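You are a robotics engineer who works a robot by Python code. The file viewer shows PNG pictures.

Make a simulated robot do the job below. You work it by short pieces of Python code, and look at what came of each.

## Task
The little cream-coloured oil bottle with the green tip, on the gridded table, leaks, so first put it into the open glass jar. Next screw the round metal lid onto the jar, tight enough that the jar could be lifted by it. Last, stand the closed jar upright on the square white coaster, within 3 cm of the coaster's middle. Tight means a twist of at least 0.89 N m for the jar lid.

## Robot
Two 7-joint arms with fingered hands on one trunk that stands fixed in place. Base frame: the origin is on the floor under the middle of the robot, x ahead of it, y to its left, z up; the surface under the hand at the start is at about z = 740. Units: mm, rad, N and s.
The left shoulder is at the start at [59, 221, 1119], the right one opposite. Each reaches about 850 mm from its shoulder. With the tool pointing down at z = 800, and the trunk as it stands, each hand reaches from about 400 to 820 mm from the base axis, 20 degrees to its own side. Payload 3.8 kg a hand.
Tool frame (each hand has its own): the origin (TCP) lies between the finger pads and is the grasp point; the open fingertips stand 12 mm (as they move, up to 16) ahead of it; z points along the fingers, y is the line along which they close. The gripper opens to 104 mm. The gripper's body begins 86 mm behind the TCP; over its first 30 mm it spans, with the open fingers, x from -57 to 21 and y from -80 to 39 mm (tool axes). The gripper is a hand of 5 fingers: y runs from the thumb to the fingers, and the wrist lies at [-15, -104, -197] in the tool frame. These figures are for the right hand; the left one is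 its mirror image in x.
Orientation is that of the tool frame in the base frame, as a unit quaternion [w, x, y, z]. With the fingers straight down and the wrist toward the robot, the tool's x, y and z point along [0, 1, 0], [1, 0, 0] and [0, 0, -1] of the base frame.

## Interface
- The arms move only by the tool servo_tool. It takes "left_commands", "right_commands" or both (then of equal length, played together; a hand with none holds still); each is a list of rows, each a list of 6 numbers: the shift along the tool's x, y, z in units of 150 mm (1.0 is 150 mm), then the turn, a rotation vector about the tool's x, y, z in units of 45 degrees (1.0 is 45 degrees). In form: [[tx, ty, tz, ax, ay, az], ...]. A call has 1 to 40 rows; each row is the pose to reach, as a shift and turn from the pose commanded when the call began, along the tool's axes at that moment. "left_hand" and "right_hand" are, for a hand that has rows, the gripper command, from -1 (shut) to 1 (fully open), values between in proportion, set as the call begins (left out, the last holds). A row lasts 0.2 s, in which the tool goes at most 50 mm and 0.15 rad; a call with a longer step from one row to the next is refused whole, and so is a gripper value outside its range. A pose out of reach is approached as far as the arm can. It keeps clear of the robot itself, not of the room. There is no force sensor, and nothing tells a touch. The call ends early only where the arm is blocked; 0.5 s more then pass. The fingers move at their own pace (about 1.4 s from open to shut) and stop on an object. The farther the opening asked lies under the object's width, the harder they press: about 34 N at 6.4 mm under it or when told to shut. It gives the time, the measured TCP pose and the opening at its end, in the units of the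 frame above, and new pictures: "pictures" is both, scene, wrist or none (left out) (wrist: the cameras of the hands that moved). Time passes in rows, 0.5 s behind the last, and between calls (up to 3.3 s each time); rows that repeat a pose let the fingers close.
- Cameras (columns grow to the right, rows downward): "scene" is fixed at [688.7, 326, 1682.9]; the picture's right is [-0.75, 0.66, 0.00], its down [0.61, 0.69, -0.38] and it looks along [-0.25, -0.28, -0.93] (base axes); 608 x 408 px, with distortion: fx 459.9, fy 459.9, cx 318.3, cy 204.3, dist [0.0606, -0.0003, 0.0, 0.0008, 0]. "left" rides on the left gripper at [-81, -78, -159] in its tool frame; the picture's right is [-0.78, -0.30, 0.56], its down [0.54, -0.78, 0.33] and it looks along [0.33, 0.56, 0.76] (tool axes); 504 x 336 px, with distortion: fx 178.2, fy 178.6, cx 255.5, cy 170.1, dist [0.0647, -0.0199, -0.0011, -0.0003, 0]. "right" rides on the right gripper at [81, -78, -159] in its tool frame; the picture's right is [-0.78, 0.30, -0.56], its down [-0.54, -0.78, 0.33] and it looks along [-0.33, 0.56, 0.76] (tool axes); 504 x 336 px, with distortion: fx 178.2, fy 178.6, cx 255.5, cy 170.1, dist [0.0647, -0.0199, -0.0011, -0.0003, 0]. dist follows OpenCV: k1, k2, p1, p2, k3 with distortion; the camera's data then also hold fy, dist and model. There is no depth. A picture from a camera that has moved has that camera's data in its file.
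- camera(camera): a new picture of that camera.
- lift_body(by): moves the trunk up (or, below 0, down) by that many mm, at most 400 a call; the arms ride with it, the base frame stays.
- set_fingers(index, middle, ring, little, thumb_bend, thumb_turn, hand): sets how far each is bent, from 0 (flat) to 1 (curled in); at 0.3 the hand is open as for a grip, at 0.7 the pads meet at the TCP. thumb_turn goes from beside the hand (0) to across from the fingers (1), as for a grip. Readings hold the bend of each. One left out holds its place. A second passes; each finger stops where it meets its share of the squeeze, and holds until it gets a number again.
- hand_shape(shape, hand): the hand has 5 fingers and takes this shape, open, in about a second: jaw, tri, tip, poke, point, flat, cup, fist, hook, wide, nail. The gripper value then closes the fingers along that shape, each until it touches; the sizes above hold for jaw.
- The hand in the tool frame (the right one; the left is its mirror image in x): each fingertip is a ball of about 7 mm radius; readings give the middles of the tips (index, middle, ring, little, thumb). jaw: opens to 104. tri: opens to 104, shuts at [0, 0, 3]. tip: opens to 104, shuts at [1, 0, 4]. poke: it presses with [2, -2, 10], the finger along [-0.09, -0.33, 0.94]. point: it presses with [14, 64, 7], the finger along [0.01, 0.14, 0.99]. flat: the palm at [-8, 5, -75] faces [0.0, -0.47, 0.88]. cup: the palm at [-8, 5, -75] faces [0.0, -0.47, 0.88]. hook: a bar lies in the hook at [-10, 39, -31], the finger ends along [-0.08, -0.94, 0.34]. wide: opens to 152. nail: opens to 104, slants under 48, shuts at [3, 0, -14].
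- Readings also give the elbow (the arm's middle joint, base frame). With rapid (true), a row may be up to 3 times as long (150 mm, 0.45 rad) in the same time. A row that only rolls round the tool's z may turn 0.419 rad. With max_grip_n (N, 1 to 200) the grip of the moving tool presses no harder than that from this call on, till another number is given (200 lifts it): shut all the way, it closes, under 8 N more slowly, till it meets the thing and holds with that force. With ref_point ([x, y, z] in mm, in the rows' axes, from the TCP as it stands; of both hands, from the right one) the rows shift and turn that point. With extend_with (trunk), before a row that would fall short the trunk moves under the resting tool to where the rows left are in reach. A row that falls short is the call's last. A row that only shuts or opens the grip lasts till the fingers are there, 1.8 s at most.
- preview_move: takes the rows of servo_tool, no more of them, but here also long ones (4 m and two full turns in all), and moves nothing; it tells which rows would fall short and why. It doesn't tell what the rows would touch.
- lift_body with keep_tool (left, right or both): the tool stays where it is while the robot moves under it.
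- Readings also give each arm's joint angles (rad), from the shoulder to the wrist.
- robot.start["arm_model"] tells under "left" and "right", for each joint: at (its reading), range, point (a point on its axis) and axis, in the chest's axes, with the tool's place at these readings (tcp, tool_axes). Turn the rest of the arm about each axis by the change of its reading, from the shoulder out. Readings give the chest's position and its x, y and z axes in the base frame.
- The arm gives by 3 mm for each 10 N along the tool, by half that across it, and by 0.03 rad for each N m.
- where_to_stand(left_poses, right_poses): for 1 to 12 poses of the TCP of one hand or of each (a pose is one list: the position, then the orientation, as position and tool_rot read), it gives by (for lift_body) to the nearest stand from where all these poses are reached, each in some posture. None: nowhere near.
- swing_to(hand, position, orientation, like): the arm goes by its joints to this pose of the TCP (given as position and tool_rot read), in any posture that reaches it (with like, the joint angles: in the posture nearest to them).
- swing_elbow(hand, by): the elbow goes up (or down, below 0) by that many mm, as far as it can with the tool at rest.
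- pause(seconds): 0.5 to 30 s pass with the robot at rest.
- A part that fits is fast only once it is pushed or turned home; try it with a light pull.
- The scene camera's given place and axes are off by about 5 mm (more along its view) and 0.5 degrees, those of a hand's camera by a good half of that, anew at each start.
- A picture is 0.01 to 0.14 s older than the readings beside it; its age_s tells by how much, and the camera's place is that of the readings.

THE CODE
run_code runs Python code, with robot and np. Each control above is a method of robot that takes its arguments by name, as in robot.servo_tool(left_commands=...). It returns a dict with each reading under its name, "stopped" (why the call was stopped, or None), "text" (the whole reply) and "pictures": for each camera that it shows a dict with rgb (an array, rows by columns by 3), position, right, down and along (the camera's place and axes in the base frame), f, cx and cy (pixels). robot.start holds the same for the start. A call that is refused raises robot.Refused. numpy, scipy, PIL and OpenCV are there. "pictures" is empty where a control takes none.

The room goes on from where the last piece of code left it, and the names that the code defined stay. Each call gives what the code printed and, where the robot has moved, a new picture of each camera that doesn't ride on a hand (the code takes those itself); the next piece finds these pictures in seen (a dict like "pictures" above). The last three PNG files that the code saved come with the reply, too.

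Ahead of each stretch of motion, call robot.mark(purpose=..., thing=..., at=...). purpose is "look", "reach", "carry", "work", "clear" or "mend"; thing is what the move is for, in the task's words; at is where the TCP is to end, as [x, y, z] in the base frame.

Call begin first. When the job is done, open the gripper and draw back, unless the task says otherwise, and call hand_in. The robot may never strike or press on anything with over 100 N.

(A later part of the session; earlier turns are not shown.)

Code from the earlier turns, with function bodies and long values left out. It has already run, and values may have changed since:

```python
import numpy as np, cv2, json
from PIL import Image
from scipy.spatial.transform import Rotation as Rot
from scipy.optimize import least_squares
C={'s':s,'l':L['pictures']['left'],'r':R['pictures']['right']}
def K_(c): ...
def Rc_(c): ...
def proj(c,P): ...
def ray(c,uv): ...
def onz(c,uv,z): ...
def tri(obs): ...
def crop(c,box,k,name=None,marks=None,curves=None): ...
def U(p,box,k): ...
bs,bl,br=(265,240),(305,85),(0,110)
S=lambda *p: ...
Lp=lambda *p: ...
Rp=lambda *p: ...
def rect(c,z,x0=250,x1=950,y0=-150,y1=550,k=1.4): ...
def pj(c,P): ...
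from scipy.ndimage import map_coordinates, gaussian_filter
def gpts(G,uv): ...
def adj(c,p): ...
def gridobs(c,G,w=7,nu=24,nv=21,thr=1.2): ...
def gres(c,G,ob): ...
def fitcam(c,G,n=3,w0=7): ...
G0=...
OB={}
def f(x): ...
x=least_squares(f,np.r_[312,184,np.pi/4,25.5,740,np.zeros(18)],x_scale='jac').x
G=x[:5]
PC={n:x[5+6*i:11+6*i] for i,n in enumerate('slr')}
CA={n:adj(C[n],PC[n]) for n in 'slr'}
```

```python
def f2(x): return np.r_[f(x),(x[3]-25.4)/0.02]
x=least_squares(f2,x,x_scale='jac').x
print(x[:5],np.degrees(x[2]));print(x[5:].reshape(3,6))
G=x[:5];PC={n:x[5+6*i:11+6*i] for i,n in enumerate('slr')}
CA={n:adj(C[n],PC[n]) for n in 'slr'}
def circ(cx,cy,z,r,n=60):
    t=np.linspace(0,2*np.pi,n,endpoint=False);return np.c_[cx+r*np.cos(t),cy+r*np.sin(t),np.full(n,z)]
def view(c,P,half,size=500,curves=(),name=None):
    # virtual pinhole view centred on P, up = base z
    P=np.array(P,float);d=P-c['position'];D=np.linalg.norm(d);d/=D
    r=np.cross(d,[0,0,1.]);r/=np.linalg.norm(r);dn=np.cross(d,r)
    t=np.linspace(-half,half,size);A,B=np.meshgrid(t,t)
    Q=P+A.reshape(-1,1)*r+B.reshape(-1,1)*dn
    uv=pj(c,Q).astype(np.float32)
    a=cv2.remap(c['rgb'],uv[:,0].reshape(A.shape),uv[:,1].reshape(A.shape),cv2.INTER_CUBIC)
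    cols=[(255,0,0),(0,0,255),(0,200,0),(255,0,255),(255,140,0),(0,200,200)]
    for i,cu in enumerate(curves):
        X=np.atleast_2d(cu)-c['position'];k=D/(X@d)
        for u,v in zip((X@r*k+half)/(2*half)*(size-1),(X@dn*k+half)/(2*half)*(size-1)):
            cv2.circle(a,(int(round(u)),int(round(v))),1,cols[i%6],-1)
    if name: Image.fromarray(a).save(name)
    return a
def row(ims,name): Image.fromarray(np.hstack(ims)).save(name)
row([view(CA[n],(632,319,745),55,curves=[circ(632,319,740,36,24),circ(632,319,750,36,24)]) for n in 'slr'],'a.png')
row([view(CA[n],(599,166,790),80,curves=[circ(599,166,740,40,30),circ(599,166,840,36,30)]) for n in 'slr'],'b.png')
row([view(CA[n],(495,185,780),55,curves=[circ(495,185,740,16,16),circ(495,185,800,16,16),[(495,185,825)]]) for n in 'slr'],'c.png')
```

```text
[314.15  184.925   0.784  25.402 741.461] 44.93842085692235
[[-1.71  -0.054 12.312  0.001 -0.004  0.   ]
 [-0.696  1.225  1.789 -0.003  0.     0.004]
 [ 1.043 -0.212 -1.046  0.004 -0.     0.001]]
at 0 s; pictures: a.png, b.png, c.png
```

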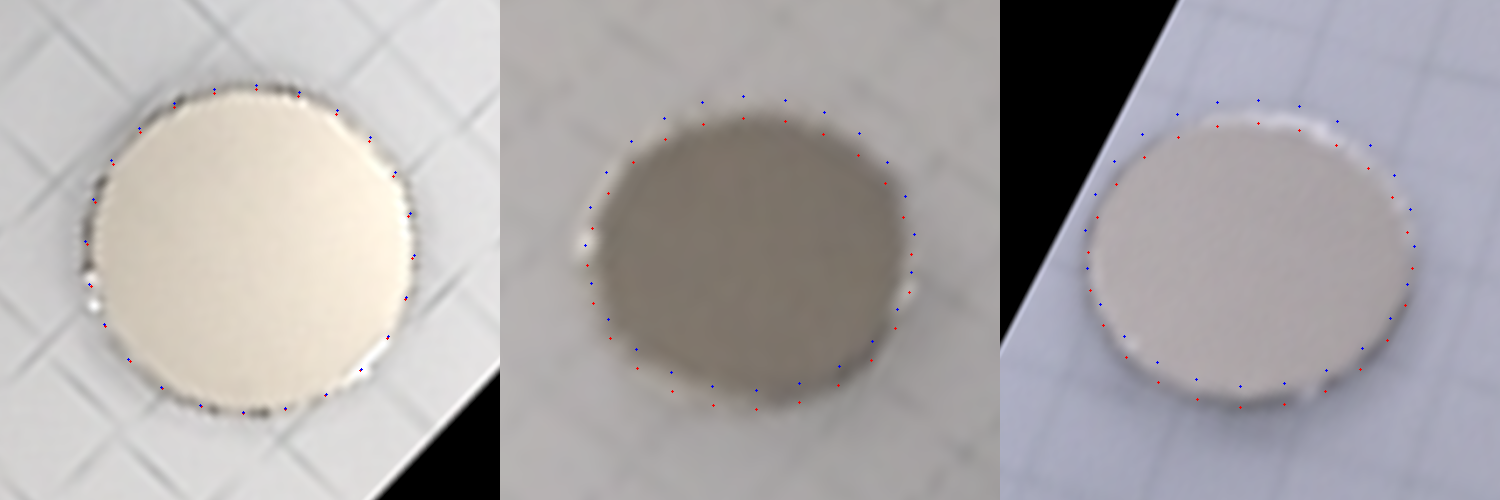

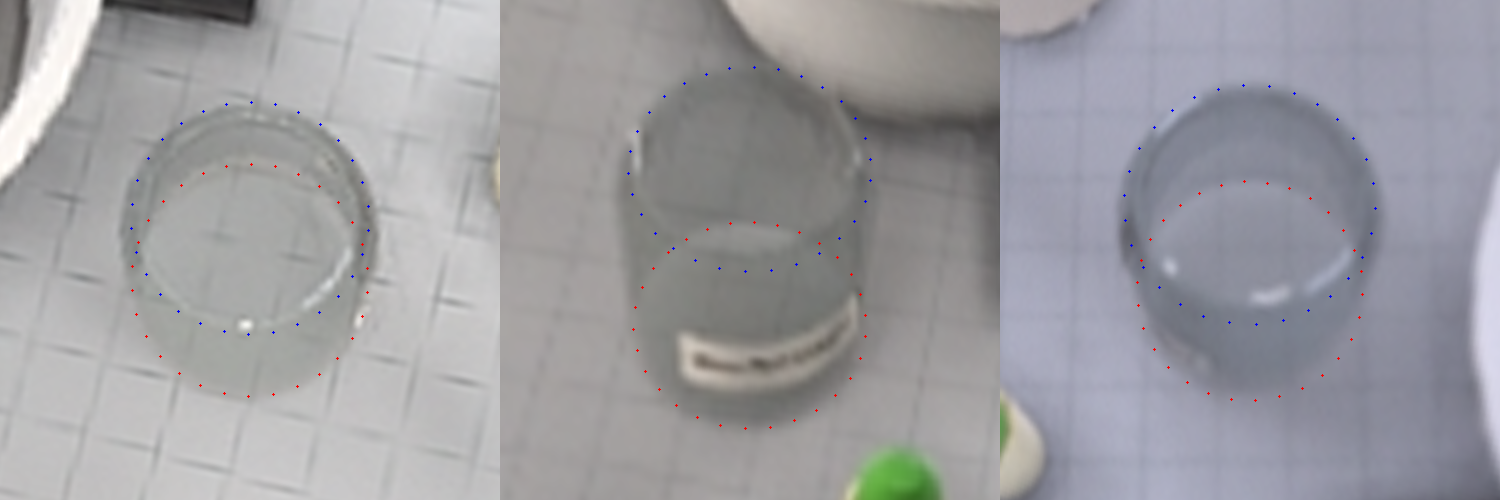

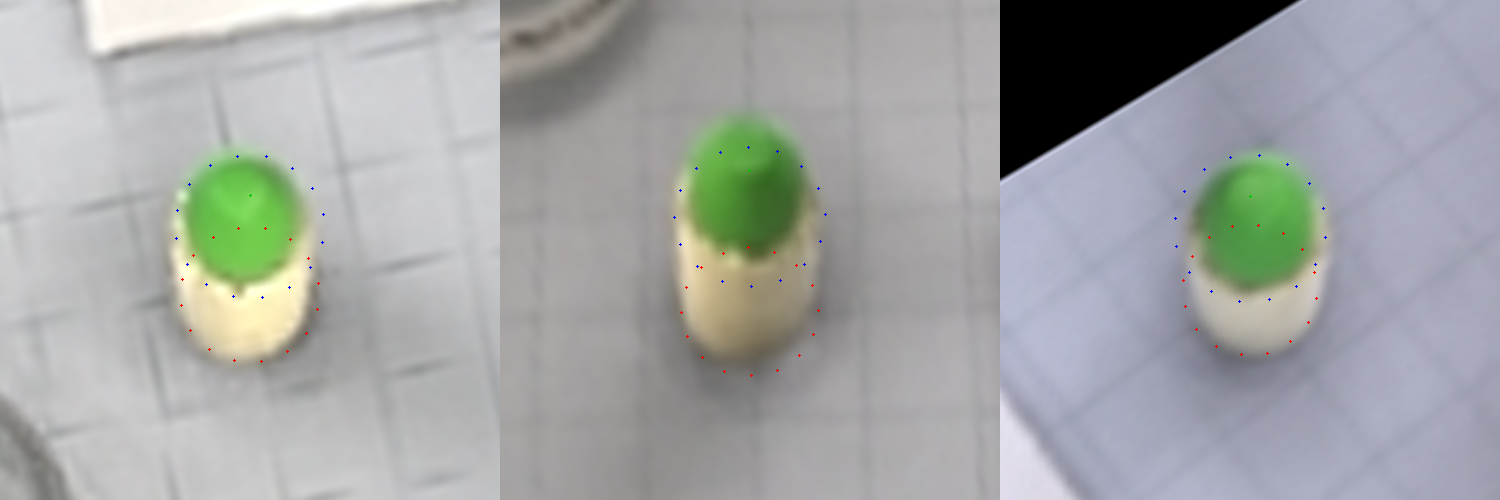

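```python
# bin rim
ps=[U(p,(110,180),5) for p in [(90,440),(150,270),(300,130),(480,72),(680,140),(795,380),(740,550),(600,690),(400,752),(200,680)]]
pr=[U(p,(0,20),3) for p in [(452,480),(500,370),(600,326),(700,360),(779,500),(740,600),(640,648),(530,610),(475,555)]]
pl=[U(p,(240,0),4) for p in [(508,240),(545,140),(650,40),(700,345),(900,295),(540,305)]]
def fb(x):
    return np.concatenate([np.linalg.norm(onz(CA[n],p,x[2])[:,:2]-x[:2],axis=1)-x[3] for n,p in (('s',ps),('r',pr),('l',pl))])
r=least_squares(fb,[700,0,900,125]);print('bin',r.x,r.fun)
print('stapler',tri([(CA['s'],S(203,80)),(CA['l'],Lp(975,298)),(CA['r'],Rp(800,735))]),tri([(CA['s'],S(165,20)),(CA['l'],Lp(1066,265)),(CA['r'],Rp(855,770))]))
co=np.array([onz(CA['s'],U(p,(240,180),5),744)[0] for p in [(487,113),(705,123),(700,330),(476,318)]]);print(co,co.mean(0))
AM=robot.start['arm_model']
def fk(hand,q,st,full=False):
    m=AM[hand];T=np.eye(4);pts=[];axs=[]
    for i in range(7):
        a=np.array(m['axis'][i]);a=a/np.linalg.norm(a);p=np.array(m['point'][i])
        pts.append(T[:3,:3]@p+T[:3,3]);axs.append(T[:3,:3]@a)
        Ri=Rot.from_rotvec(a*(q[i]-m['at'][i])).as_matrix();Ti=np.eye(4);Ti[:3,:3]=Ri;Ti[:3,3]=p-Ri@p;T=T@Ti
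    Rch=np.array(st['chest axes']).T;pch=np.array(st['chest position'])
    P=Rch@(T[:3,:3]@np.array(m['tcp'])+T[:3,3])+pch;Rm=Rch@T[:3,:3]@np.array(m['tool_axes']).T
    if full: return P,Rm,np.array(pts)@Rch.T+pch,np.array(axs)@Rch.T
    return P,Rm
st=robot.start
for h in('left','right'):
    P,Rm,pts,axs=fk(h,st[h+'_joint angles'],st,True);print(P,'\n',Rm,'\n',pts,'\n',(pts-P)@Rm, axs[-1]@Rm)
print([m for m in dir(robot) if not m.startswith('_')])
```

```text
bin [699.785   4.039 860.22  125.22 ] [ 0.821 -2.532 -3.473  1.359  0.534  0.932 -1.422 -1.389  1.152  0.394  0.601 -3.455  0.155 -1.297  1.364 -0.218  1.314 -1.428  0.666 -0.199  0.861
  2.989  2.339 -0.067  0.001]
stapler (array([546.517,  78.267, 746.433]), [array([-0.3,  0.1]), array([-0.3, -0.2]), array([-0.5,  0.6])]) (array([542.598,  56.035, 745.507]), [array([-0.3,  0. ]), array([-0.7, -0.2]), array([-0.4,  0.8])])
[[402.899  56.485 744.   ]
 [335.185 122.956 744.   ]
 [402.687 188.653 744.   ]
 [469.469 122.477 744.   ]] [402.56  122.643 744.   ]
[ 433.915  409.38  1142.515] 
 [[-0.002  1.     0.001]
 [ 1.     0.002 -0.   ]
 [-0.     0.001 -1.   ]] 
 [[  59.743  151.6   1119.845]
 [  59.743  220.6   1119.839]
 [  59.558  308.2   1120.447]
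 [  82.177  512.507 1140.475]
 [ 166.722  503.04  1208.837]
 [ 329.189  424.204 1339.642]
 [ 362.38   424.305 1295.814]] 
 [[-257.125 -374.688   22.299]
 [-188.125 -374.566   22.287]
 [-100.525 -374.596   21.654]
 [ 103.736 -351.591    1.595]
 [  94.104 -266.973  -66.671]
 [  14.949 -104.475 -197.273]
 [  15.005  -71.333 -153.402]] [-0.    -0.602 -0.799]
[ 589.214   -5.017 1072.2  ] 
 [[-0.001  1.     0.001]
 [ 1.     0.001  0.   ]
 [ 0.     0.001 -1.   ]] 
 [[  59.743 -152.6   1119.876]
 [  59.743 -221.6   1119.883]
 [ 141.283 -251.973 1129.768]
 [ 340.447 -296.209 1162.009]
 [ 404.906 -215.976 1198.255]
 [ 484.731  -20.24  1269.39 ]
 [ 517.806  -20.178 1225.481]] 
 [[-146.787 -529.653  -48.06 ]
 [-215.786 -529.755  -48.099]
 [-246.275 -448.254  -57.949]
 [-290.791 -249.138  -90.091]
 [-210.638 -184.54  -126.261]
 [ -14.992 -104.386 -197.258]
 [ -14.996  -71.337 -153.33 ]] [0.    0.602 0.799]
['Refused', 'start']
at 0 s; pictures: none, as the robot has not moved
```

```python
def pose(st,h):
    q=st[h+'_tool_rot'];return np.array(st[h+'_position'],float),Rot.from_quat([q[1],q[2],q[3],q[0]]).as_matrix()
def tips(st,h):
    P,Rm=pose(st,h);return np.array(st[h+'_fingertips'])@Rm.T+P
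crop(CA['s'],(140,0,330,210),5,'a.png',marks=list(pj(CA['s'],tips(st,'right')))+list(pj(CA['s'],pose(st,'right')[0])))
crop(CA['s'],(480,225,608,385),6,'b.png',marks=list(pj(CA['s'],tips(st,'left')))+list(pj(CA['s'],pose(st,'left')[0])))
crop(CA['l'],(60,110,330,300),4,'c.png',marks=list(pj(CA['l'],tips(st,'left')))+list(pj(CA['l'],pose(st,'left')[0])));
def quat(Rm):
    q=Rot.from_matrix(Rm).as_quat();return [float(v) for v in (q[3],q[0],q[1],q[2])]
def Rdown(yaw):
    y=np.array([np.cos(np.radians(yaw)),np.sin(np.radians(yaw)),0]);z=np.array([0,0,-1.]);return np.c_[np.cross(y,z),y,z]
def Rside(psi,tilt):
    h=np.array([np.cos(np.radians(psi)),np.sin(np.radians(psi)),0]);u=np.array([0,0,1.]);t=np.radians(tilt)
    z=np.cos(t)*h-np.sin(t)*u;x=np.sin(t)*h+np.cos(t)*u;return np.c_[x,np.cross(z,x),z]
print(robot.where_to_stand(right_poses=[[599,166,795]+quat(Rside(20,12)),[402,123,800]+quat(Rside(45,12))],left_poses=[[632,319,750]+quat(Rdown(0)),[495,185,805]+quat(Rdown(0))])['text'])
```

```text
by: -100.0
at 0 s; pictures: scene, a.png, b.png, c.png
```

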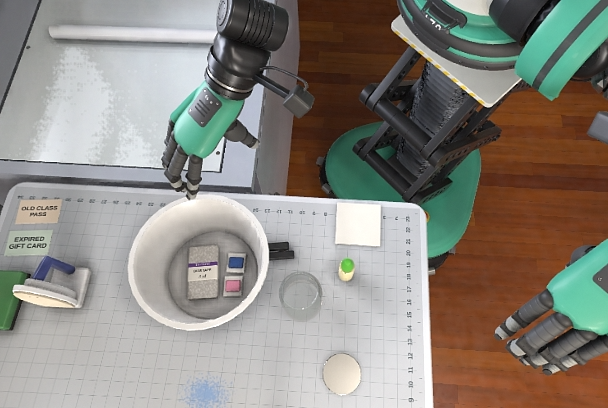

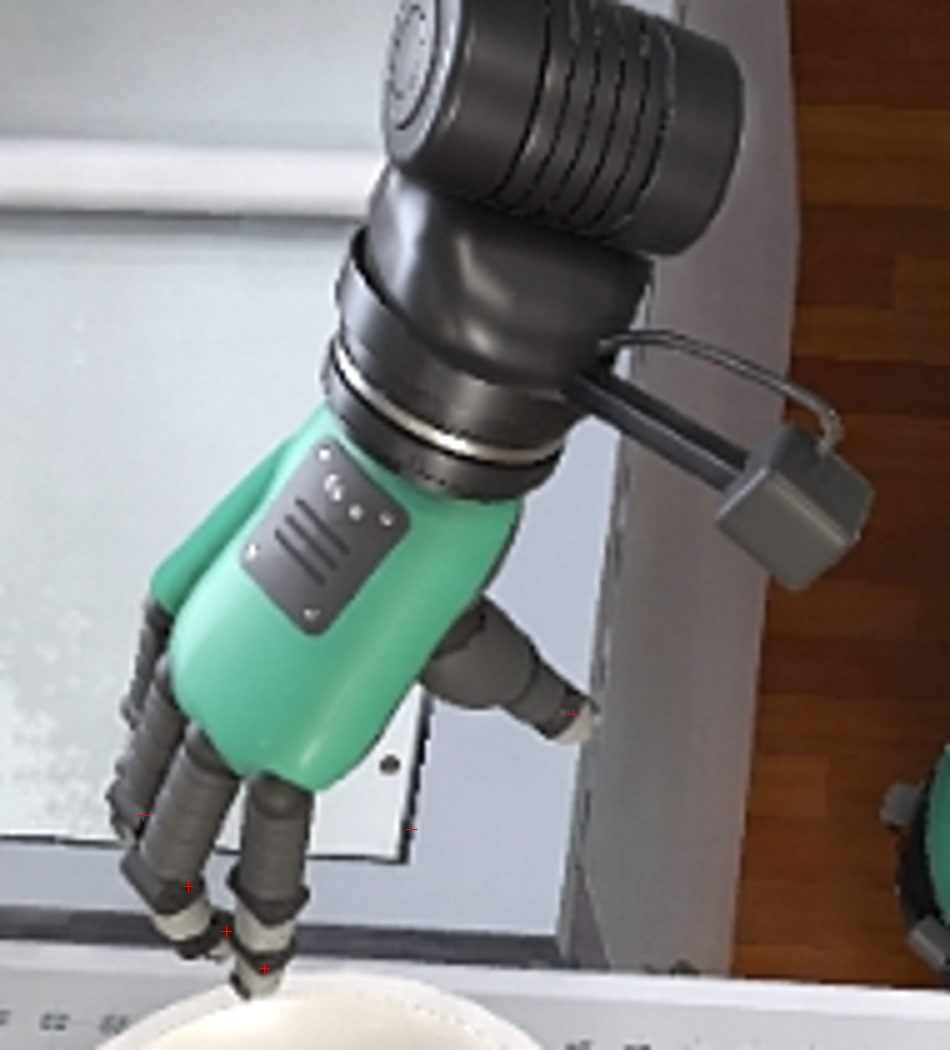

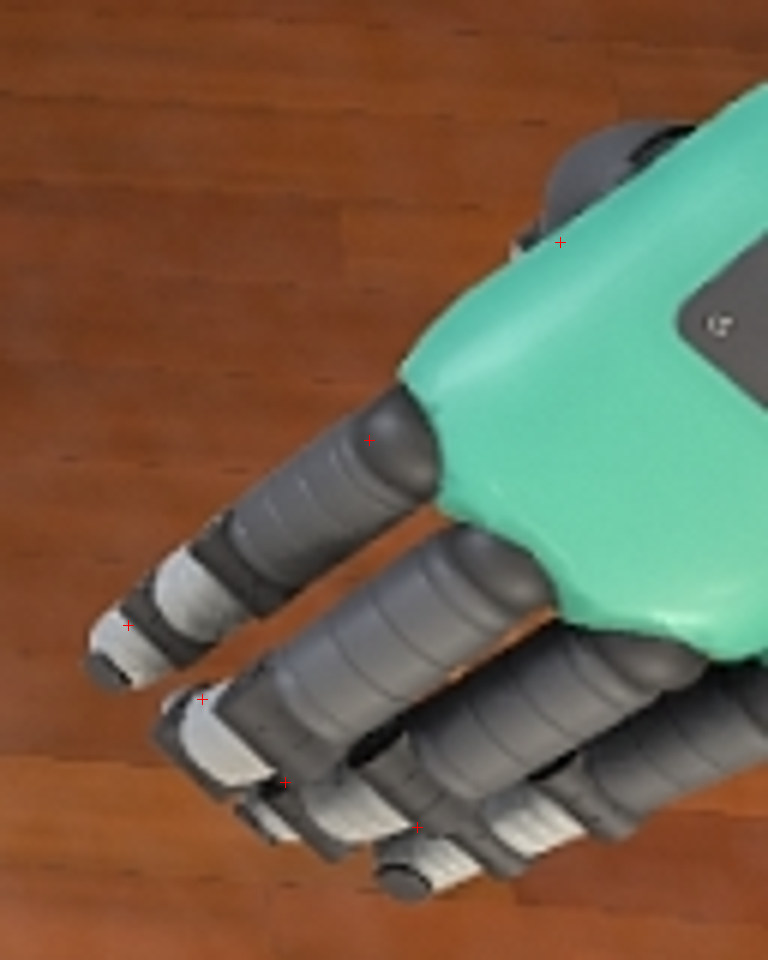

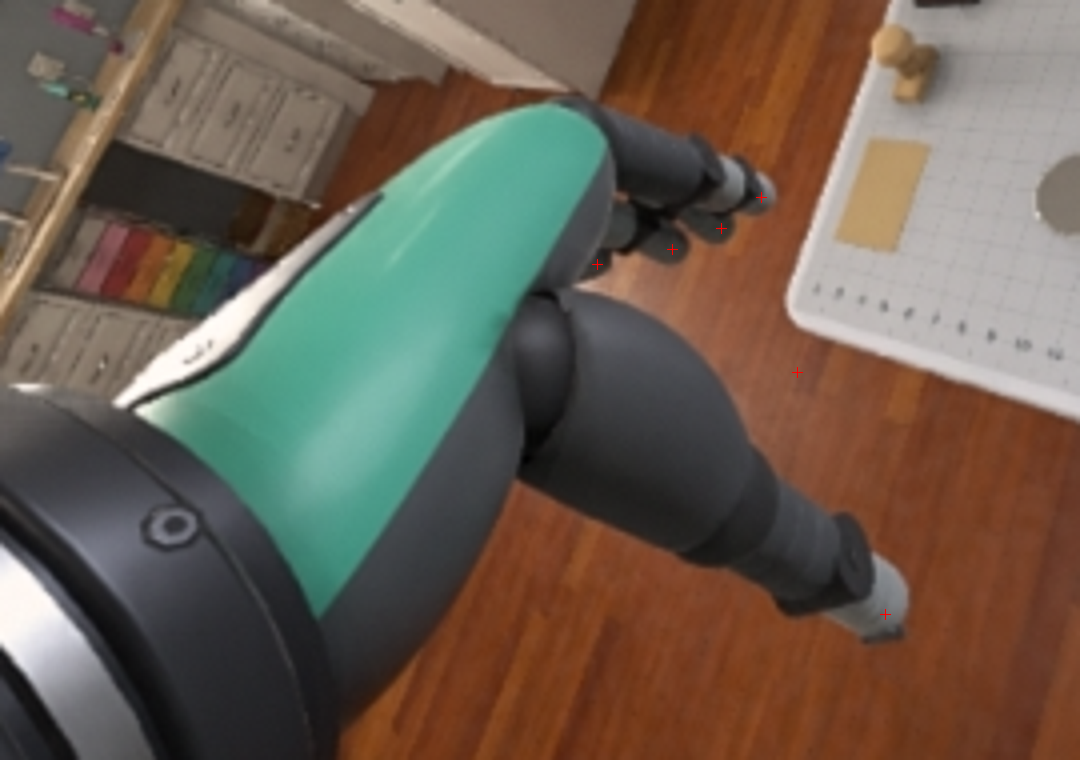

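```python
def ik(hand,P,Rm,q0,st,it=60,qpref=None):
    q=np.array(q0,float);rg=np.array(AM[hand]['range']);mid=rg.mean(1);half=(rg[:,1]-rg[:,0])/2
    for i in range(it):
        p,Rr,pts,axs=fk(hand,q,st,True)
        e=np.r_[(np.array(P)-p)/300,Rot.from_matrix(Rm@Rr.T).as_rotvec()]
        J=np.r_[np.cross(axs,p-pts).T/300,axs.T]
        Ji=J.T@np.linalg.inv(J@J.T+1e-4*np.eye(6))
        u=(q-mid)/half; g=-0.15*u**5
        dq=Ji@e+(np.eye(7)-Ji@J)@g*(i<it-10)
        dq*=min(1,0.2/max(abs(dq).max(),1e-9))
        q=np.clip(q+dq,rg[:,0]+.03,rg[:,1]-.03)
    p,Rr,pts,_=fk(hand,q,st,True)
    return q,np.linalg.norm(p-P),np.linalg.norm(Rot.from_matrix(Rm@Rr.T).as_rotvec()),pts
def interp(P0,R0,P1,R1,n):
    rv=Rot.from_matrix(R1@R0.T).as_rotvec()
    return [(np.array(P0)+(np.array(P1)-P0)*t,Rot.from_rotvec(rv*t).as_matrix()@R0) for t in np.linspace(0,1,n+1)[1:]]
def follow(hand,q,st,ways,show=True):
    P0,R0=fk(hand,q,st)
    for P1,R1 in ways:
        worst=0
        for P,Rm in interp(P0,R0,P1,R1,8):
            q,e,a,pts=ik(hand,P,Rm,q,st,it=20);worst=max(worst,e)
        if show:print(hand,np.round(P1),'q',q.round(2),'err %.0f %.2f worst %.0f'%(e,a,worst),'elbow',pts[3].round(),'wrist',pts[5].round())
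        P0,R0=np.array(P1,float),R1
    return q
for dz in(-100,-150):
    s2=dict(st);s2['chest position']=np.array(st['chest position'])+[0,0,dz];print(dz)
    follow('right',st['right_joint angles'],s2,[((480,30,900),Rside(30,30)),((520,138,800),Rside(20,8)),((604,168,800),Rside(20,8)),((505,185,800),Rside(40,8)),((402,123,805),Rside(70,8))])
    follow('left',st['left_joint angles'],s2,[((495,185,810),Rdown(0)),((599,166,830),Rdown(0)),((632,319,755),Rdown(30)),((632,319,755),Rdown(60))]+[((500,180,847),Rdown(y)) for y in (60,90,120,60,0,-60,-90,-120,-150)])
```

```text
-100
right [480  30 900] q [ 2.28  0.17 -2.03  2.21 -2.28  1.69  0.37] err 0 0.00 worst 0 elbow [ 317. -246. 1158.] wrist [273.  31. 986.]
right [520 138 800] q [ 1.79 -0.37 -2.24  1.46 -2.57  1.88  0.69] err 7 0.01 worst 7 elbow [ 324.  -94. 1014.] wrist [304. 166. 813.]
right [604 168 800] q [ 1.61 -0.37 -2.16  1.03 -2.78  1.65  0.45] err 27 0.04 worst 27 elbow [319. -93. 970.] wrist [398. 184. 811.]
right [505 185 800] q [ 1.9  -0.37 -2.3   1.61 -2.73  1.66  0.72] err 0 0.00 worst 15 elbow [ 324.  -96. 1041.] wrist [287. 138. 813.]
right [402 123 805] q [ 2.34 -0.37 -2.54  2.23 -2.83  1.6   1.32] err 46 0.25 worst 46 elbow [ 293. -100. 1149.] wrist [238. -17. 836.]
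left [495 185 810] q [-0.57  2.25  0.62  2.21  1.11 -0.87  1.44] err 0 0.00 worst 0 elbow [ 211.  437. 1148.] wrist [ 391.  200. 1007.]
left [599 166 830] q [-0.81  2.43  0.85  1.78  1.32 -0.85  1.19] err 0 0.00 worst 0 elbow [ 267.  394. 1135.] wrist [ 495.  181. 1027.]
left [632 319 755] q [-0.91  2.4   0.66  1.56  1.22 -0.86  1.52] err 0 0.00 worst 0 elbow [ 271.  406. 1105.] wrist [534. 280. 952.]
left [632 319 755] q [-1.02  2.53  0.77  1.41  1.32 -1.21  1.9 ] err 0 0.00 worst 0 elbow [ 301.  371. 1093.] wrist [567. 236. 952.]
left [500 180 847] q [-0.78  2.54  0.96  1.96  1.46 -1.6   2.27] err 2 0.01 worst 2 elbow [ 277.  367. 1153.] wrist [ 435.   99. 1045.]
left [500 180 847] q [-0.98  2.54  1.14  1.73  1.6  -1.89  2.64] err 26 0.08 worst 26 elbow [ 298.  365. 1112.] wrist [ 493.  107. 1048.]
left [500 180 847] q [-1.05  2.54  1.16  1.49  1.83 -1.98  2.97] err 47 0.13 worst 47 elbow [ 304.  365. 1096.] wrist [ 550.  151. 1049.]
left [500 180 847] q [-0.79  2.54  0.97  1.96  1.45 -1.6   2.27] err 1 0.00 worst 43 elbow [ 277.  367. 1152.] wrist [ 435.   99. 1045.]
left [500 180 847] q [-0.56  2.21  0.74  2.19  1.23 -0.96  1.32] err 0 0.00 worst 0 elbow [ 204.  443. 1146.] wrist [ 396.  195. 1044.]
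left [500 180 847] q [-0.69  2.09  0.81  1.92  2.14 -0.75 -0.5 ] err 0 0.00 worst 0 elbow [ 197.  464. 1110.] wrist [ 461.  278. 1044.]
left [500 180 847] q [-0.88  2.19  0.97  1.67  2.45 -1.06 -1.18] err 0 0.00 worst 0 elbow [ 232.  445. 1099.] wrist [ 515.  284. 1044.]
left [500 180 847] q [-1.    2.36  1.06  1.43  2.54 -1.42 -1.66] err 0 0.00 worst 0 elbow [ 273.  408. 1093.] wrist [ 565.  263. 1044.]
left [500 180 847] q [-1.07  2.54  1.1   1.24  2.48 -1.72 -2.08] err 1 0.00 worst 1 elbow [ 305.  365. 1089.] wrist [ 598.  221. 1044.]
-150
right [480  30 900] q [ 2.36  0.24 -1.94  2.22 -2.19  1.69  0.27] err 0 0.00 worst 0 elbow [ 303. -264. 1129.] wrist [273.  31. 986.]
right [520 138 800] q [ 1.98 -0.37 -2.19  1.56 -2.43  1.86  0.69] err 5 0.01 worst 5 elbow [ 320.  -93. 1015.] wrist [302. 167. 813.]
right [604 168 800] q [ 1.79 -0.37 -2.14  1.15 -2.65  1.67  0.45] err 15 0.02 worst 15 elbow [323. -92. 965.] wrist [392. 192. 813.]
right [505 185 800] q [ 2.05 -0.34 -2.23  1.7  -2.64  1.64  0.7 ] err 0 0.00 worst 6 elbow [ 320. -103. 1034.] wrist [287. 138. 813.]
right [402 123 805] q [ 2.57 -0.37 -2.5   2.33 -2.83  1.51  1.34] err 45 0.17 worst 45 elbow [ 258.  -99. 1148.] wrist [243. -30. 827.]
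left [495 185 810] q [-0.45  2.23  0.66  2.21  1.29 -0.92  1.3 ] err 0 0.00 worst 0 elbow [ 192.  440. 1113.] wrist [ 391.  200. 1007.]
left [599 166 830] q [-0.74  2.42  0.91  1.77  1.43 -0.93  1.08] err 0 0.00 worst 0 elbow [ 256.  397. 1098.] wrist [ 495.  181. 1027.]
left [632 319 755] q [-0.82  2.36  0.7   1.58  1.3  -0.94  1.42] err 0 0.00 worst 0 elbow [ 257.  412. 1072.] wrist [534. 280. 952.]
left [632 319 755] q [-0.93  2.51  0.8   1.43  1.36 -1.28  1.83] err 0 0.00 worst 0 elbow [ 290.  377. 1063.] wrist [567. 236. 952.]
left [500 180 847] q [-0.68  2.54  0.98  1.93  1.55 -1.64  2.19] err 1 0.01 worst 1 elbow [ 261.  367. 1125.] wrist [ 435.   99. 1045.]
left [500 180 847] q [-0.88  2.54  1.16  1.7   1.67 -1.95  2.58] err 27 0.08 worst 27 elbow [ 288.  365. 1085.] wrist [ 493.  110. 1049.]
left [500 180 847] q [-0.93  2.54  1.13  1.47  1.91 -1.98  2.97] err 49 0.20 worst 49 elbow [ 293.  365. 1074.] wrist [ 551.  161. 1051.]
left [500 180 847] q [-0.68  2.54  0.99  1.93  1.55 -1.65  2.19] err 1 0.00 worst 44 elbow [ 262.  367. 1125.] wrist [ 435.   98. 1045.]
left [500 180 847] q [-0.49  2.19  0.81  2.16  1.38 -1.04  1.21] err 0 0.00 worst 0 elbow [ 191.  446. 1105.] wrist [ 396.  195. 1044.]
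left [500 180 847] q [-0.64  2.08  0.89  1.89  2.18 -0.88 -0.47] err 0 0.00 worst 0 elbow [ 190.  465. 1068.] wrist [ 461.  278. 1044.]
left [500 180 847] q [-0.83  2.19  1.04  1.65  2.46 -1.17 -1.12] err 0 0.00 worst 0 elbow [ 227.  444. 1059.] wrist [ 515.  284. 1044.]
left [500 180 847] q [-0.95  2.36  1.12  1.4   2.55 -1.51 -1.6 ] err 0 0.00 worst 0 elbow [ 269.  407. 1056.] wrist [ 565.  263. 1044.]
left [500 180 847] q [-1.01  2.54  1.15  1.21  2.5  -1.82 -2.03] err 2 0.01 worst 2 elbow [ 301.  365. 1054.] wrist [ 598.  222. 1044.]
at 0 s; pictures: none, as the robot has not moved
```

```python
rng=np.random.default_rng(0)
def sols(hand,P,Rm,st,n=25):
    rg=np.array(AM[hand]['range']);out=[]
    for i in range(n):
        q,e,a,pts=ik(hand,P,Rm,rng.uniform(rg[:,0],rg[:,1])*.8,st,it=50)
        if e<1.5 and a<.01:
            m=np.minimum(q-rg[:,0],rg[:,1]-q).min()
            if not any(abs(q-o[1]).max()<.5 for o in out): out.append((m,q,pts[3]))
    return sorted(out,key=lambda o:-o[0])
for psi in (15,20,25,30,40):
    print(psi,robot.where_to_stand(right_poses=[[604,168,800]+quat(Rside(psi,8))])['text'])
for dz in (-100,-200):
    s2=dict(st);s2['chest position']=np.array(st['chest position'])+[0,0,dz]
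    for psi in (20,30):
        for m,q,el in sols('right',(604,168,800),Rside(psi,8),s2,15): print(dz,psi,round(m,2),q.round(2),el.round())
def rows_from(P0,R0,poses):
    return [[float(v) for v in np.r_[R0.T@(np.array(P)-P0)/150,Rot.from_matrix(R0.T@Rm).as_rotvec()/(np.pi/4)]] for P,Rm in poses]
P0,R0=pose(st,'right')
print(robot.preview_move(right_commands=rows_from(P0,R0,[((480,30,950),Rside(30,30)),((520,138,900),Rside(25,8)),((604,168,900),Rside(25,8)),((604,168,800),Rside(25,8))]))['text'])
```

```text
15 by: -200.0
20 by: -100.0
25 by: -200.0
30 by: -200.0
40 by: -100.0
-100 20 0.08 [ 1.43 -0.33 -1.9   1.03  0.01 -1.68 -2.86] [ 311. -102.  927.]
-100 30 0.13 [ 0.68 -0.27 -1.    1.24  2.05  1.2  -0.3 ] [ 208. -120.  788.]
-100 30 0.11 [ 0.65 -0.29 -0.96  1.24 -1.14 -1.16  2.82] [ 200. -114.  785.]
-100 30 0.05 [ 1.77 -0.35 -2.28  1.24 -2.73  1.52  0.58] [ 327. -100. 1008.]
-200 20 0.06 [ 0.97 -0.34 -1.11  1.23 -0.86 -1.57  2.77] [260. -99. 744.]
-200 20 0.06 [ 1.77 -0.3  -1.93  1.23 -2.8   1.75  0.28] [ 331. -109.  917.]
-200 20 0.06 [ 1.68 -0.27 -1.83  1.23  0.19 -1.77 -2.94] [ 333. -117.  894.]
-200 30 0.17 [ 0.9  -0.23 -1.06  1.42 -0.82 -1.39  2.67] [ 255. -131.  721.]
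-200 30 0.16 [ 1.98 -0.25 -2.11  1.42  0.49 -1.56 -2.69] [ 333. -126.  969.]
-200 30 0.12 [ 2.04 -0.28 -2.17  1.42 -2.57  1.53  0.5 ] [ 326. -116.  984.]
-200 30 0.09 [ 0.76 -0.31 -0.94  1.42  2.16  1.29 -0.56] [ 225. -109.  705.]
right hand would fall short: row 4 (row 4: joint 2, 5 at its end (1 is at the shoulder); short by 34.0 mm and 0.0 rad; another posture of the arm reaches the last pose; with extend_with the robot looks for a place from which the rows are in reach)
right fingertips at the last pose, as now bent (base frame): [[631.0, 116.0, 805.0], [631.0, 115.0, 788.0], [625.0, 112.0, 772.0], [605.0, 105.0, 760.0], [580.0, 222.0, 799.0]]
at 0 s; pictures: scene
```

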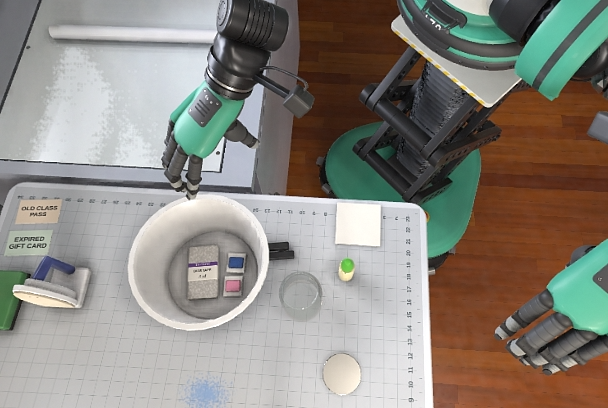

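```python
def manifold(hand,P,Rm,st,q0):
    # walk the self-motion of the arm both ways, ignoring limits
    out=[]
    rg=np.array(AM[hand]['range'])
    def corr(q):
        for i in range(30):
            p,Rr,pts,axs=fk(hand,q,st,True)
            e=np.r_[(np.array(P)-p)/300,Rot.from_matrix(Rm@Rr.T).as_rotvec()]
            J=np.r_[np.cross(axs,p-pts).T/300,axs.T]
            if np.linalg.norm(e)<1e-4:break
            dq=J.T@np.linalg.solve(J@J.T+1e-5*np.eye(6),e);q=q+dq*min(1,.3/abs(dq).max())
        return q,J,pts,np.linalg.norm(e)
    q0,J0,_,e=corr(np.array(q0,float))
    if e>1e-3:return []
    for sg in(1,-1):
        q=q0.copy();n0=np.linalg.svd(J0)[2][-1]*sg
        for i in range(45):
            q,J,pts,e=corr(q);n=np.linalg.svd(J)[2][-1];n=n*np.sign(n@n0);n0=n
            out.append((np.minimum(q-rg[:,0],rg[:,1]-q).min(),q.copy(),pts[3]))
            q=q+n*.1
    return sorted(out,key=lambda o:-o[0])
for dz in(-130,-200):
    s2=dict(st);s2['chest position']=np.array(st['chest position'])+[0,0,dz]
    for P,psi in [((500,108,800),30),((604,168,800),30),((604,168,800),38),((520,175,800),45),((520,175,800),60),((520,175,800),80),((402,123,803),50),((402,123,803),70),((402,123,803),90),((402,123,803),110)]:
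        o=manifold('right',P,Rside(psi,8),s2,[2.04,-0.28,-2.17,1.42,-2.57,1.53,0.5])
        o=[k for k in o if k[1][4]<0 and k[1][5]>0]
        print(dz,P,psi,round(o[0][0],2),o[0][1].round(2),o[0][2].round())
```

```text
-130 (500, 108, 800) 30 0.17 [ 1.99 -0.23 -2.26  1.83 -2.62  1.84  0.77] [ 335. -132. 1039.]
-130 (604, 168, 800) 30 0.11 [ 1.81 -0.29 -2.19  1.3  -2.76  1.55  0.51] [ 333. -114.  990.]
-130 (604, 168, 800) 38 0.12 [ 1.93 -0.28 -2.31  1.42 -2.74  1.42  0.64] [ 333. -120. 1022.]
-130 (520, 175, 800) 45 0.1 [ 2.06 -0.31 -2.32  1.72 -2.73  1.54  0.77] [ 325. -113. 1055.]
-130 (520, 175, 800) 60 -0.0 [ 2.28 -0.39 -2.53  1.83 -2.87  1.28  1.09] [ 298.  -94. 1104.]
-130 (520, 175, 800) 80 0.06 [ 0.27 -0.17 -0.54  1.81 -2.81  0.57 -2.07] [ 111. -156.  708.]
-130 (402, 123, 803) 50 0.1 [ 2.12 -0.28 -2.31  2.18 -2.76  1.84  0.92] [ 322. -121. 1074.]
-130 (402, 123, 803) 70 -0.11 [ 2.47 -0.47 -2.55  2.28 -2.98  1.54  1.33] [ 265.  -75. 1140.]
-130 (402, 123, 803) 90 0.11 [ 0.22  0.39 -0.73  2.22 -2.76  0.51 -1.69] [  96. -314.  714.]
-130 (402, 123, 803) 110 0.19 [ 1.15  0.76 -1.48  2.03 -2.68  0.02 -1.08] [ 253. -402.  863.]
-200 (500, 108, 800) 30 0.21 [ 2.19 -0.18 -2.15  1.93 -2.49  1.8   0.72] [ 322. -145. 1028.]
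-200 (604, 168, 800) 30 0.17 [ 1.95 -0.23 -2.08  1.42 -2.69  1.57  0.42] [ 335. -130.  963.]
-200 (604, 168, 800) 38 0.2 [ 2.08 -0.2  -2.2   1.53 -2.67  1.41  0.54] [ 331. -139.  997.]
-200 (520, 175, 800) 45 0.19 [ 2.21 -0.21 -2.19  1.83 -2.66  1.51  0.68] [ 318. -137. 1031.]
-200 (520, 175, 800) 60 0.08 [ 2.5  -0.32 -2.44  1.93 -2.78  1.19  1.06] [ 272. -112. 1090.]
-200 (520, 175, 800) 80 -0.01 [ 0.25 -0.41 -0.45  1.92 -2.88  0.81 -2.2 ] [106. -94. 660.]
-200 (402, 123, 803) 50 0.22 [ 2.35 -0.18 -2.15  2.29 -2.62  1.75  0.87] [ 301. -145. 1068.]
-200 (402, 123, 803) 70 -0.03 [ 2.84 -0.44 -2.42  2.4  -2.88  1.35  1.44] [ 196.  -81. 1138.]
-200 (402, 123, 803) 90 0.17 [ 0.19  0.15 -0.6   2.34 -2.69  0.82 -1.87] [  90. -249.  629.]
-200 (402, 123, 803) 110 0.37 [ 1.12  0.77 -1.26  2.14 -2.06  0.22 -1.62] [ 251. -404.  793.]
at 0 s; pictures: none, as the robot has not moved
```

```python
from scipy.spatial.transform import Slerp
from scipy.ndimage import gaussian_filter1d
CMD={'left':(np.array(st['left_position']),Rdown(0)),'right':(np.array(st['right_position']),Rdown(0))}
def path(P0,R0,ways,v=40,w=0.125,n=None,blend=0.0):
    Ps=[np.array(P0,float)]+[np.array(p,float) for p,_ in ways];Rs=Rot.from_matrix([R0]+[r for _,r in ways])
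    d=[max(np.linalg.norm(Ps[i+1]-Ps[i])/v,(Rs[i+1]*Rs[i].inv()).magnitude()/w,1e-3) for i in range(len(ways))]
    s=np.r_[0,np.cumsum(d)];T=s[-1]
    ss=np.linspace(0,T,400);PP=np.c_[[np.interp(ss,s,np.array(Ps)[:,k]) for k in range(3)]].T
    if blend>0:
        m=399;ext=np.r_[2*PP[0]-PP[m:0:-1],PP,2*PP[-1]-PP[-2::-1]]
        PP=gaussian_filter1d(ext,blend/T*400,axis=0)[m:m+400]
    if n is None:n=int(np.ceil(T+min(2,T)))
    a=min(0.5,max(0.12,1-T/n)) if n>T else 0.12
    a=min(a,0.35)
    t=np.arange(1,n+1)/n
    u=np.where(t<a,t*t/(2*a),np.where(t>1-a,(1-a)-(1-t)**2/(2*a),t-a/2))/(1-a)
    sl=Slerp(s,Rs);u=np.clip(u*T,0,T)
    return [(np.array([np.interp(x,ss,PP[:,k]) for k in range(3)]),sl(x).as_matrix()) for x in u]
LAST=st
def show(r,hands=('left','right')):
    print('t',r.get('time_s'),'stopped',r['stopped'])
    for h in hands:
        if h+'_position' not in r: continue
        P,Rm=pose(r,h);Pc,Rcm=CMD[h]
        print(h,'P',P,'dP',(P-Pc).round(1),'dR',Rot.from_matrix(Rm@Rcm.T).as_rotvec().round(4),'w',r[h+'_grip_width'],'q',r[h+'_joint angles'],'bend',r[h+'_bend'])
def mk(left=None,right=None):
    kw={}
    n=max(len(p) for p in(left,right) if p)
    for h,p in(('left',left),('right',right)):
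        if p: kw[h+'_commands']=rows_from(*CMD[h],p+[p[-1]]*(n-len(p)))
    return kw
def pv(left=None,right=None): print(robot.preview_move(**mk(left,right))['text'])
def run(left=None,right=None,**kw):
    global LAST
    r=robot.servo_tool(**mk(left,right),**kw)
    for h,p in(('left',left),('right',right)):
        if p: CMD[h]=p[-1]
    LAST=r;show(r,[h for h,p in(('left',left),('right',right)) if p])
    if r['stopped'] or 'short' in r['text']: print(r['text'])
    return r
pr=path(*CMD['right'],[((485,30,1070),Rside(35,15))])
pl=path(*CMD['left'],[((496,185,1095),Rdown(-20))],n=len(pr))
print(len(pr));pv(pl,pr)
q=np.array(st['right_joint angles'])
for P,Rm in pr[::3]+pr[-1:]:
    q,e,a,pts=ik('right',P,Rm,q,st,it=15);print(P.round(),q.round(2),round(e),pts[3].round(),pts[5].round())
```

```text
15
every row is in reach
left fingertips at the last pose, as now bent (base frame): [[550.0, 160.0, 1091.0], [556.0, 176.0, 1090.0], [563.0, 192.0, 1094.0], [565.0, 207.0, 1113.0], [442.0, 206.0, 1092.0]]
right fingertips at the last pose, as now bent (base frame): [[521.0, -16.0, 1075.0], [519.0, -18.0, 1058.0], [512.0, -23.0, 1043.0], [493.0, -34.0, 1033.0], [452.0, 79.0, 1069.0]]
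[ 588.   -4. 1072.] [ 1.93  0.38 -1.38  1.53 -2.    1.55 -2.01] 0 [ 336. -303. 1177.] [ 481.  -21. 1268.]
[ 566.    3. 1072.] [ 1.92  0.52 -1.4   1.81 -2.1   1.46 -1.58] 0 [ 323. -342. 1171.] [ 430.  -40. 1244.]
[ 541.   11. 1071.] [ 1.89  0.62 -1.45  2.07 -2.33  1.45 -1.07] 0 [ 312. -366. 1160.] [ 373.  -46. 1206.]
[ 517.   20. 1071.] [ 1.87  0.61 -1.54  2.25 -2.59  1.57 -0.56] 0 [ 314. -364. 1152.] [ 320.  -35. 1162.]
[ 492.   28. 1070.] [ 1.91  0.47 -1.7   2.31 -2.78  1.8  -0.04] 0 [ 330. -329. 1161.] [ 276.   -7. 1118.]
[ 485.   30. 1070.] [ 2.05  0.39 -1.83  2.31 -2.71  1.83  0.21] 0 [ 330. -306. 1198.] [ 266.    4. 1107.]
at 0 s; pictures: scene
```

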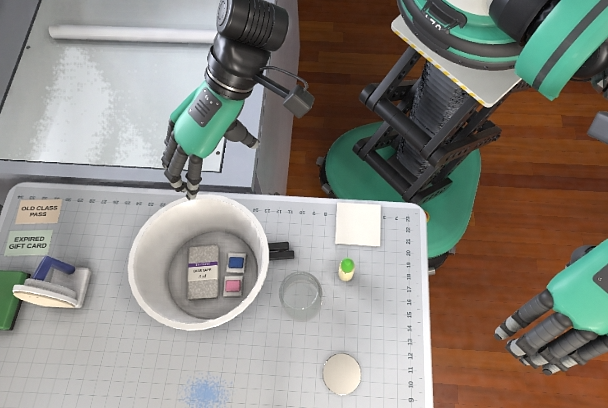

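```python
VIEWS=[]
def keep(r,tag):
    for n,c in r['pictures'].items():
        VIEWS.append({'tag':tag,'cam':n,'c':c,'st':{k:v for k,v in r.items() if k not in('pictures','text')}})
def snap(tag,cams=('left','right')):
    out={}
    for n in cams:
        c=robot.camera(camera=n)['pictures'][n];out[n]=c
        VIEWS.append({'tag':tag,'cam':n,'c':c,'st':{k:v for k,v in LAST.items() if k not in('pictures','text')}})
    return out
for n,k in(('left','l'),('right','r')):VIEWS.append({'tag':'start','cam':n,'c':C[k],'st':st})
robot.mark(purpose='reach',thing='oil bottle',at=[496,185,812])
r=robot.hand_shape(shape='tip',hand='left');print(r['left_fingertips'],r['left_bend'])
r=run(pl,pr,left_hand=0.1)
print(r['text'])
V=snap('high')
for n in V: Image.fromarray(V[n]['rgb']).resize((1008,672),Image.BICUBIC).save(n+'.png')
```

```text
[[-1.4, 57.8, 3.0], [8.8, -4.3, -41.6], [24.7, -6.4, -51.9], [36.3, -9.1, -55.8], [0.1, -59.1, 2.2]] [0.31, 0.9, 0.93, 0.92, 0.3, 0.97]
t 4.5 stopped None
left P [ 495.8  184.8 1093.7] dP [-0.2 -0.2 -1.3] dR [0.001 0.003 0.005] w 57.3 q [-0.152, 2.25, 0.644, 2.002, 1.95, -0.909, 0.499] bend [0.48, 0.93, 0.95, 0.96, 0.48, 1.0]
right P [ 484.9   30.1 1068.9] dP [-0.1  0.1 -1.1] dR [ 0.003 -0.001  0.   ] w 103.9 q [1.847, 0.428, -1.691, 2.314, -2.864, 1.894, 0.044] bend [0.3, 0.3, 0.3, 0.3, 0.3, 0.97]
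time_s: 4.5
left_position: [495.8, 184.8, 1093.7]
left_tool_rot: [-0.001, 0.818, 0.576, -0.001]
left_grip_width: 57.3
left_shape: tip
left_bend: [0.48, 0.93, 0.95, 0.96, 0.48, 1.0]
left_fingertips: [[-1.1, 36.2, 3.9], [8.8, -3.4, -47.1], [24.8, -7.1, -55.5], [37.2, -8.0, -61.5], [0.8, -37.2, 2.6]]
left_joint angles: [-0.152, 2.25, 0.644, 2.002, 1.95, -0.909, 0.499]
left_elbow: [143.6, 437.3, 1300.3]
right_position: [484.9, 30.1, 1068.9]
right_tool_rot: [-0.184, 0.756, 0.238, 0.581]
right_grip_width: 103.9
right_shape: jaw
right_bend: [0.3, 0.3, 0.3, 0.3, 0.3, 0.97]
right_fingertips: [[6.4, 57.8, 2.9], [-10.9, 58.9, 3.7], [-27.8, 59.1, -0.1], [-43.3, 57.0, -18.7], [0.1, -59.5, 1.8]]
right_joint angles: [1.847, 0.428, -1.691, 2.314, -2.864, 1.894, 0.044]
right_elbow: [336.9, -314.5, 1144.7]
left joints allow a turn about the tool's z of: [2.094, -1.571]
right joints allow a turn about the tool's z of: [4.363, -0.873]
trunk travel left (down, up): [-200.0, 256.0]
chest position: [20.2, -0.4, 1126.6]
chest axes: [[0.9851, 0.0, -0.1717], [0.0, 1.0, -0.0001], [0.1717, 0.0001, 0.9851]]
at 4 s; pictures: scene, left.png, right.png
```

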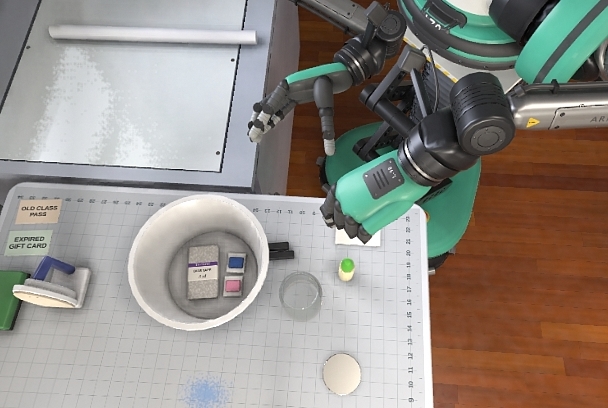

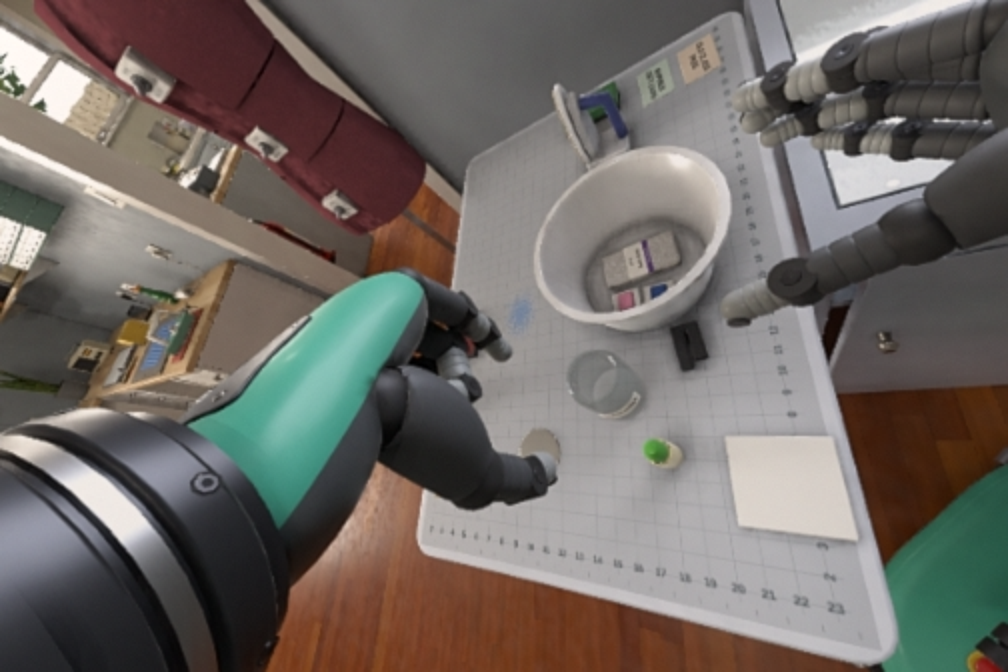

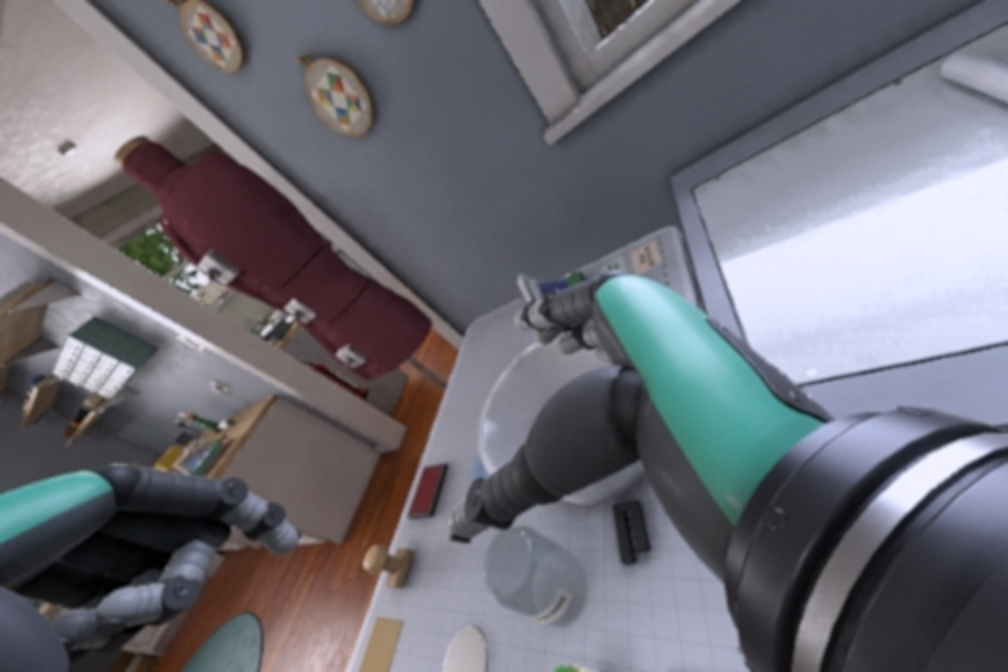

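```python
robot.mark(purpose='reach',thing='oil bottle',at=[496,185,905])
r=robot.lift_body(by=-190);LAST=r;print(r['text'])
V=snap('pre')
for n in V: Image.fromarray(V[n]['rgb']).resize((1008,672),Image.BICUBIC).save(n+'.png')
```

```text
time_s: 7.4
left_position: [496.4, 186.2, 905.9]
left_tool_rot: [0.0, 0.82, 0.573, 0.0]
left_grip_width: 57.3
left_shape: tip
left_bend: [0.48, 0.93, 0.95, 0.96, 0.48, 1.0]
left_fingertips: [[-1.1, 36.2, 3.9], [8.8, -3.4, -47.1], [24.8, -7.1, -55.5], [37.2, -8.0, -61.5], [0.8, -37.2, 2.6]]
left_joint angles: [0.408, 2.051, 0.728, 2.192, 1.976, -1.166, 0.581]
left_elbow: [181.7, 472.1, 1035.6]
right_position: [488.4, 28.5, 869.3]
right_tool_rot: [-0.186, 0.763, 0.238, 0.571]
right_grip_width: 103.9
right_shape: jaw
right_bend: [0.3, 0.3, 0.3, 0.3, 0.3, 0.97]
right_fingertips: [[6.4, 57.8, 2.9], [-10.9, 58.9, 3.7], [-27.8, 59.1, -0.1], [-43.3, 57.0, -18.7], [0.1, -59.5, 1.8]]
right_joint angles: [2.559, 0.304, -1.709, 2.489, -2.388, 2.007, 0.358]
right_elbow: [404.6, -278.9, 1014.4]
trunk travel left (down, up): [-10.0, 446.0]
chest position: [112.4, -0.5, 904.7]
chest axes: [[0.8727, 0.0, -0.4882], [-0.0001, 1.0, -0.0001], [0.4882, 0.0001, 0.8727]]
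at 7 s; pictures: scene, left.png, right.png
```

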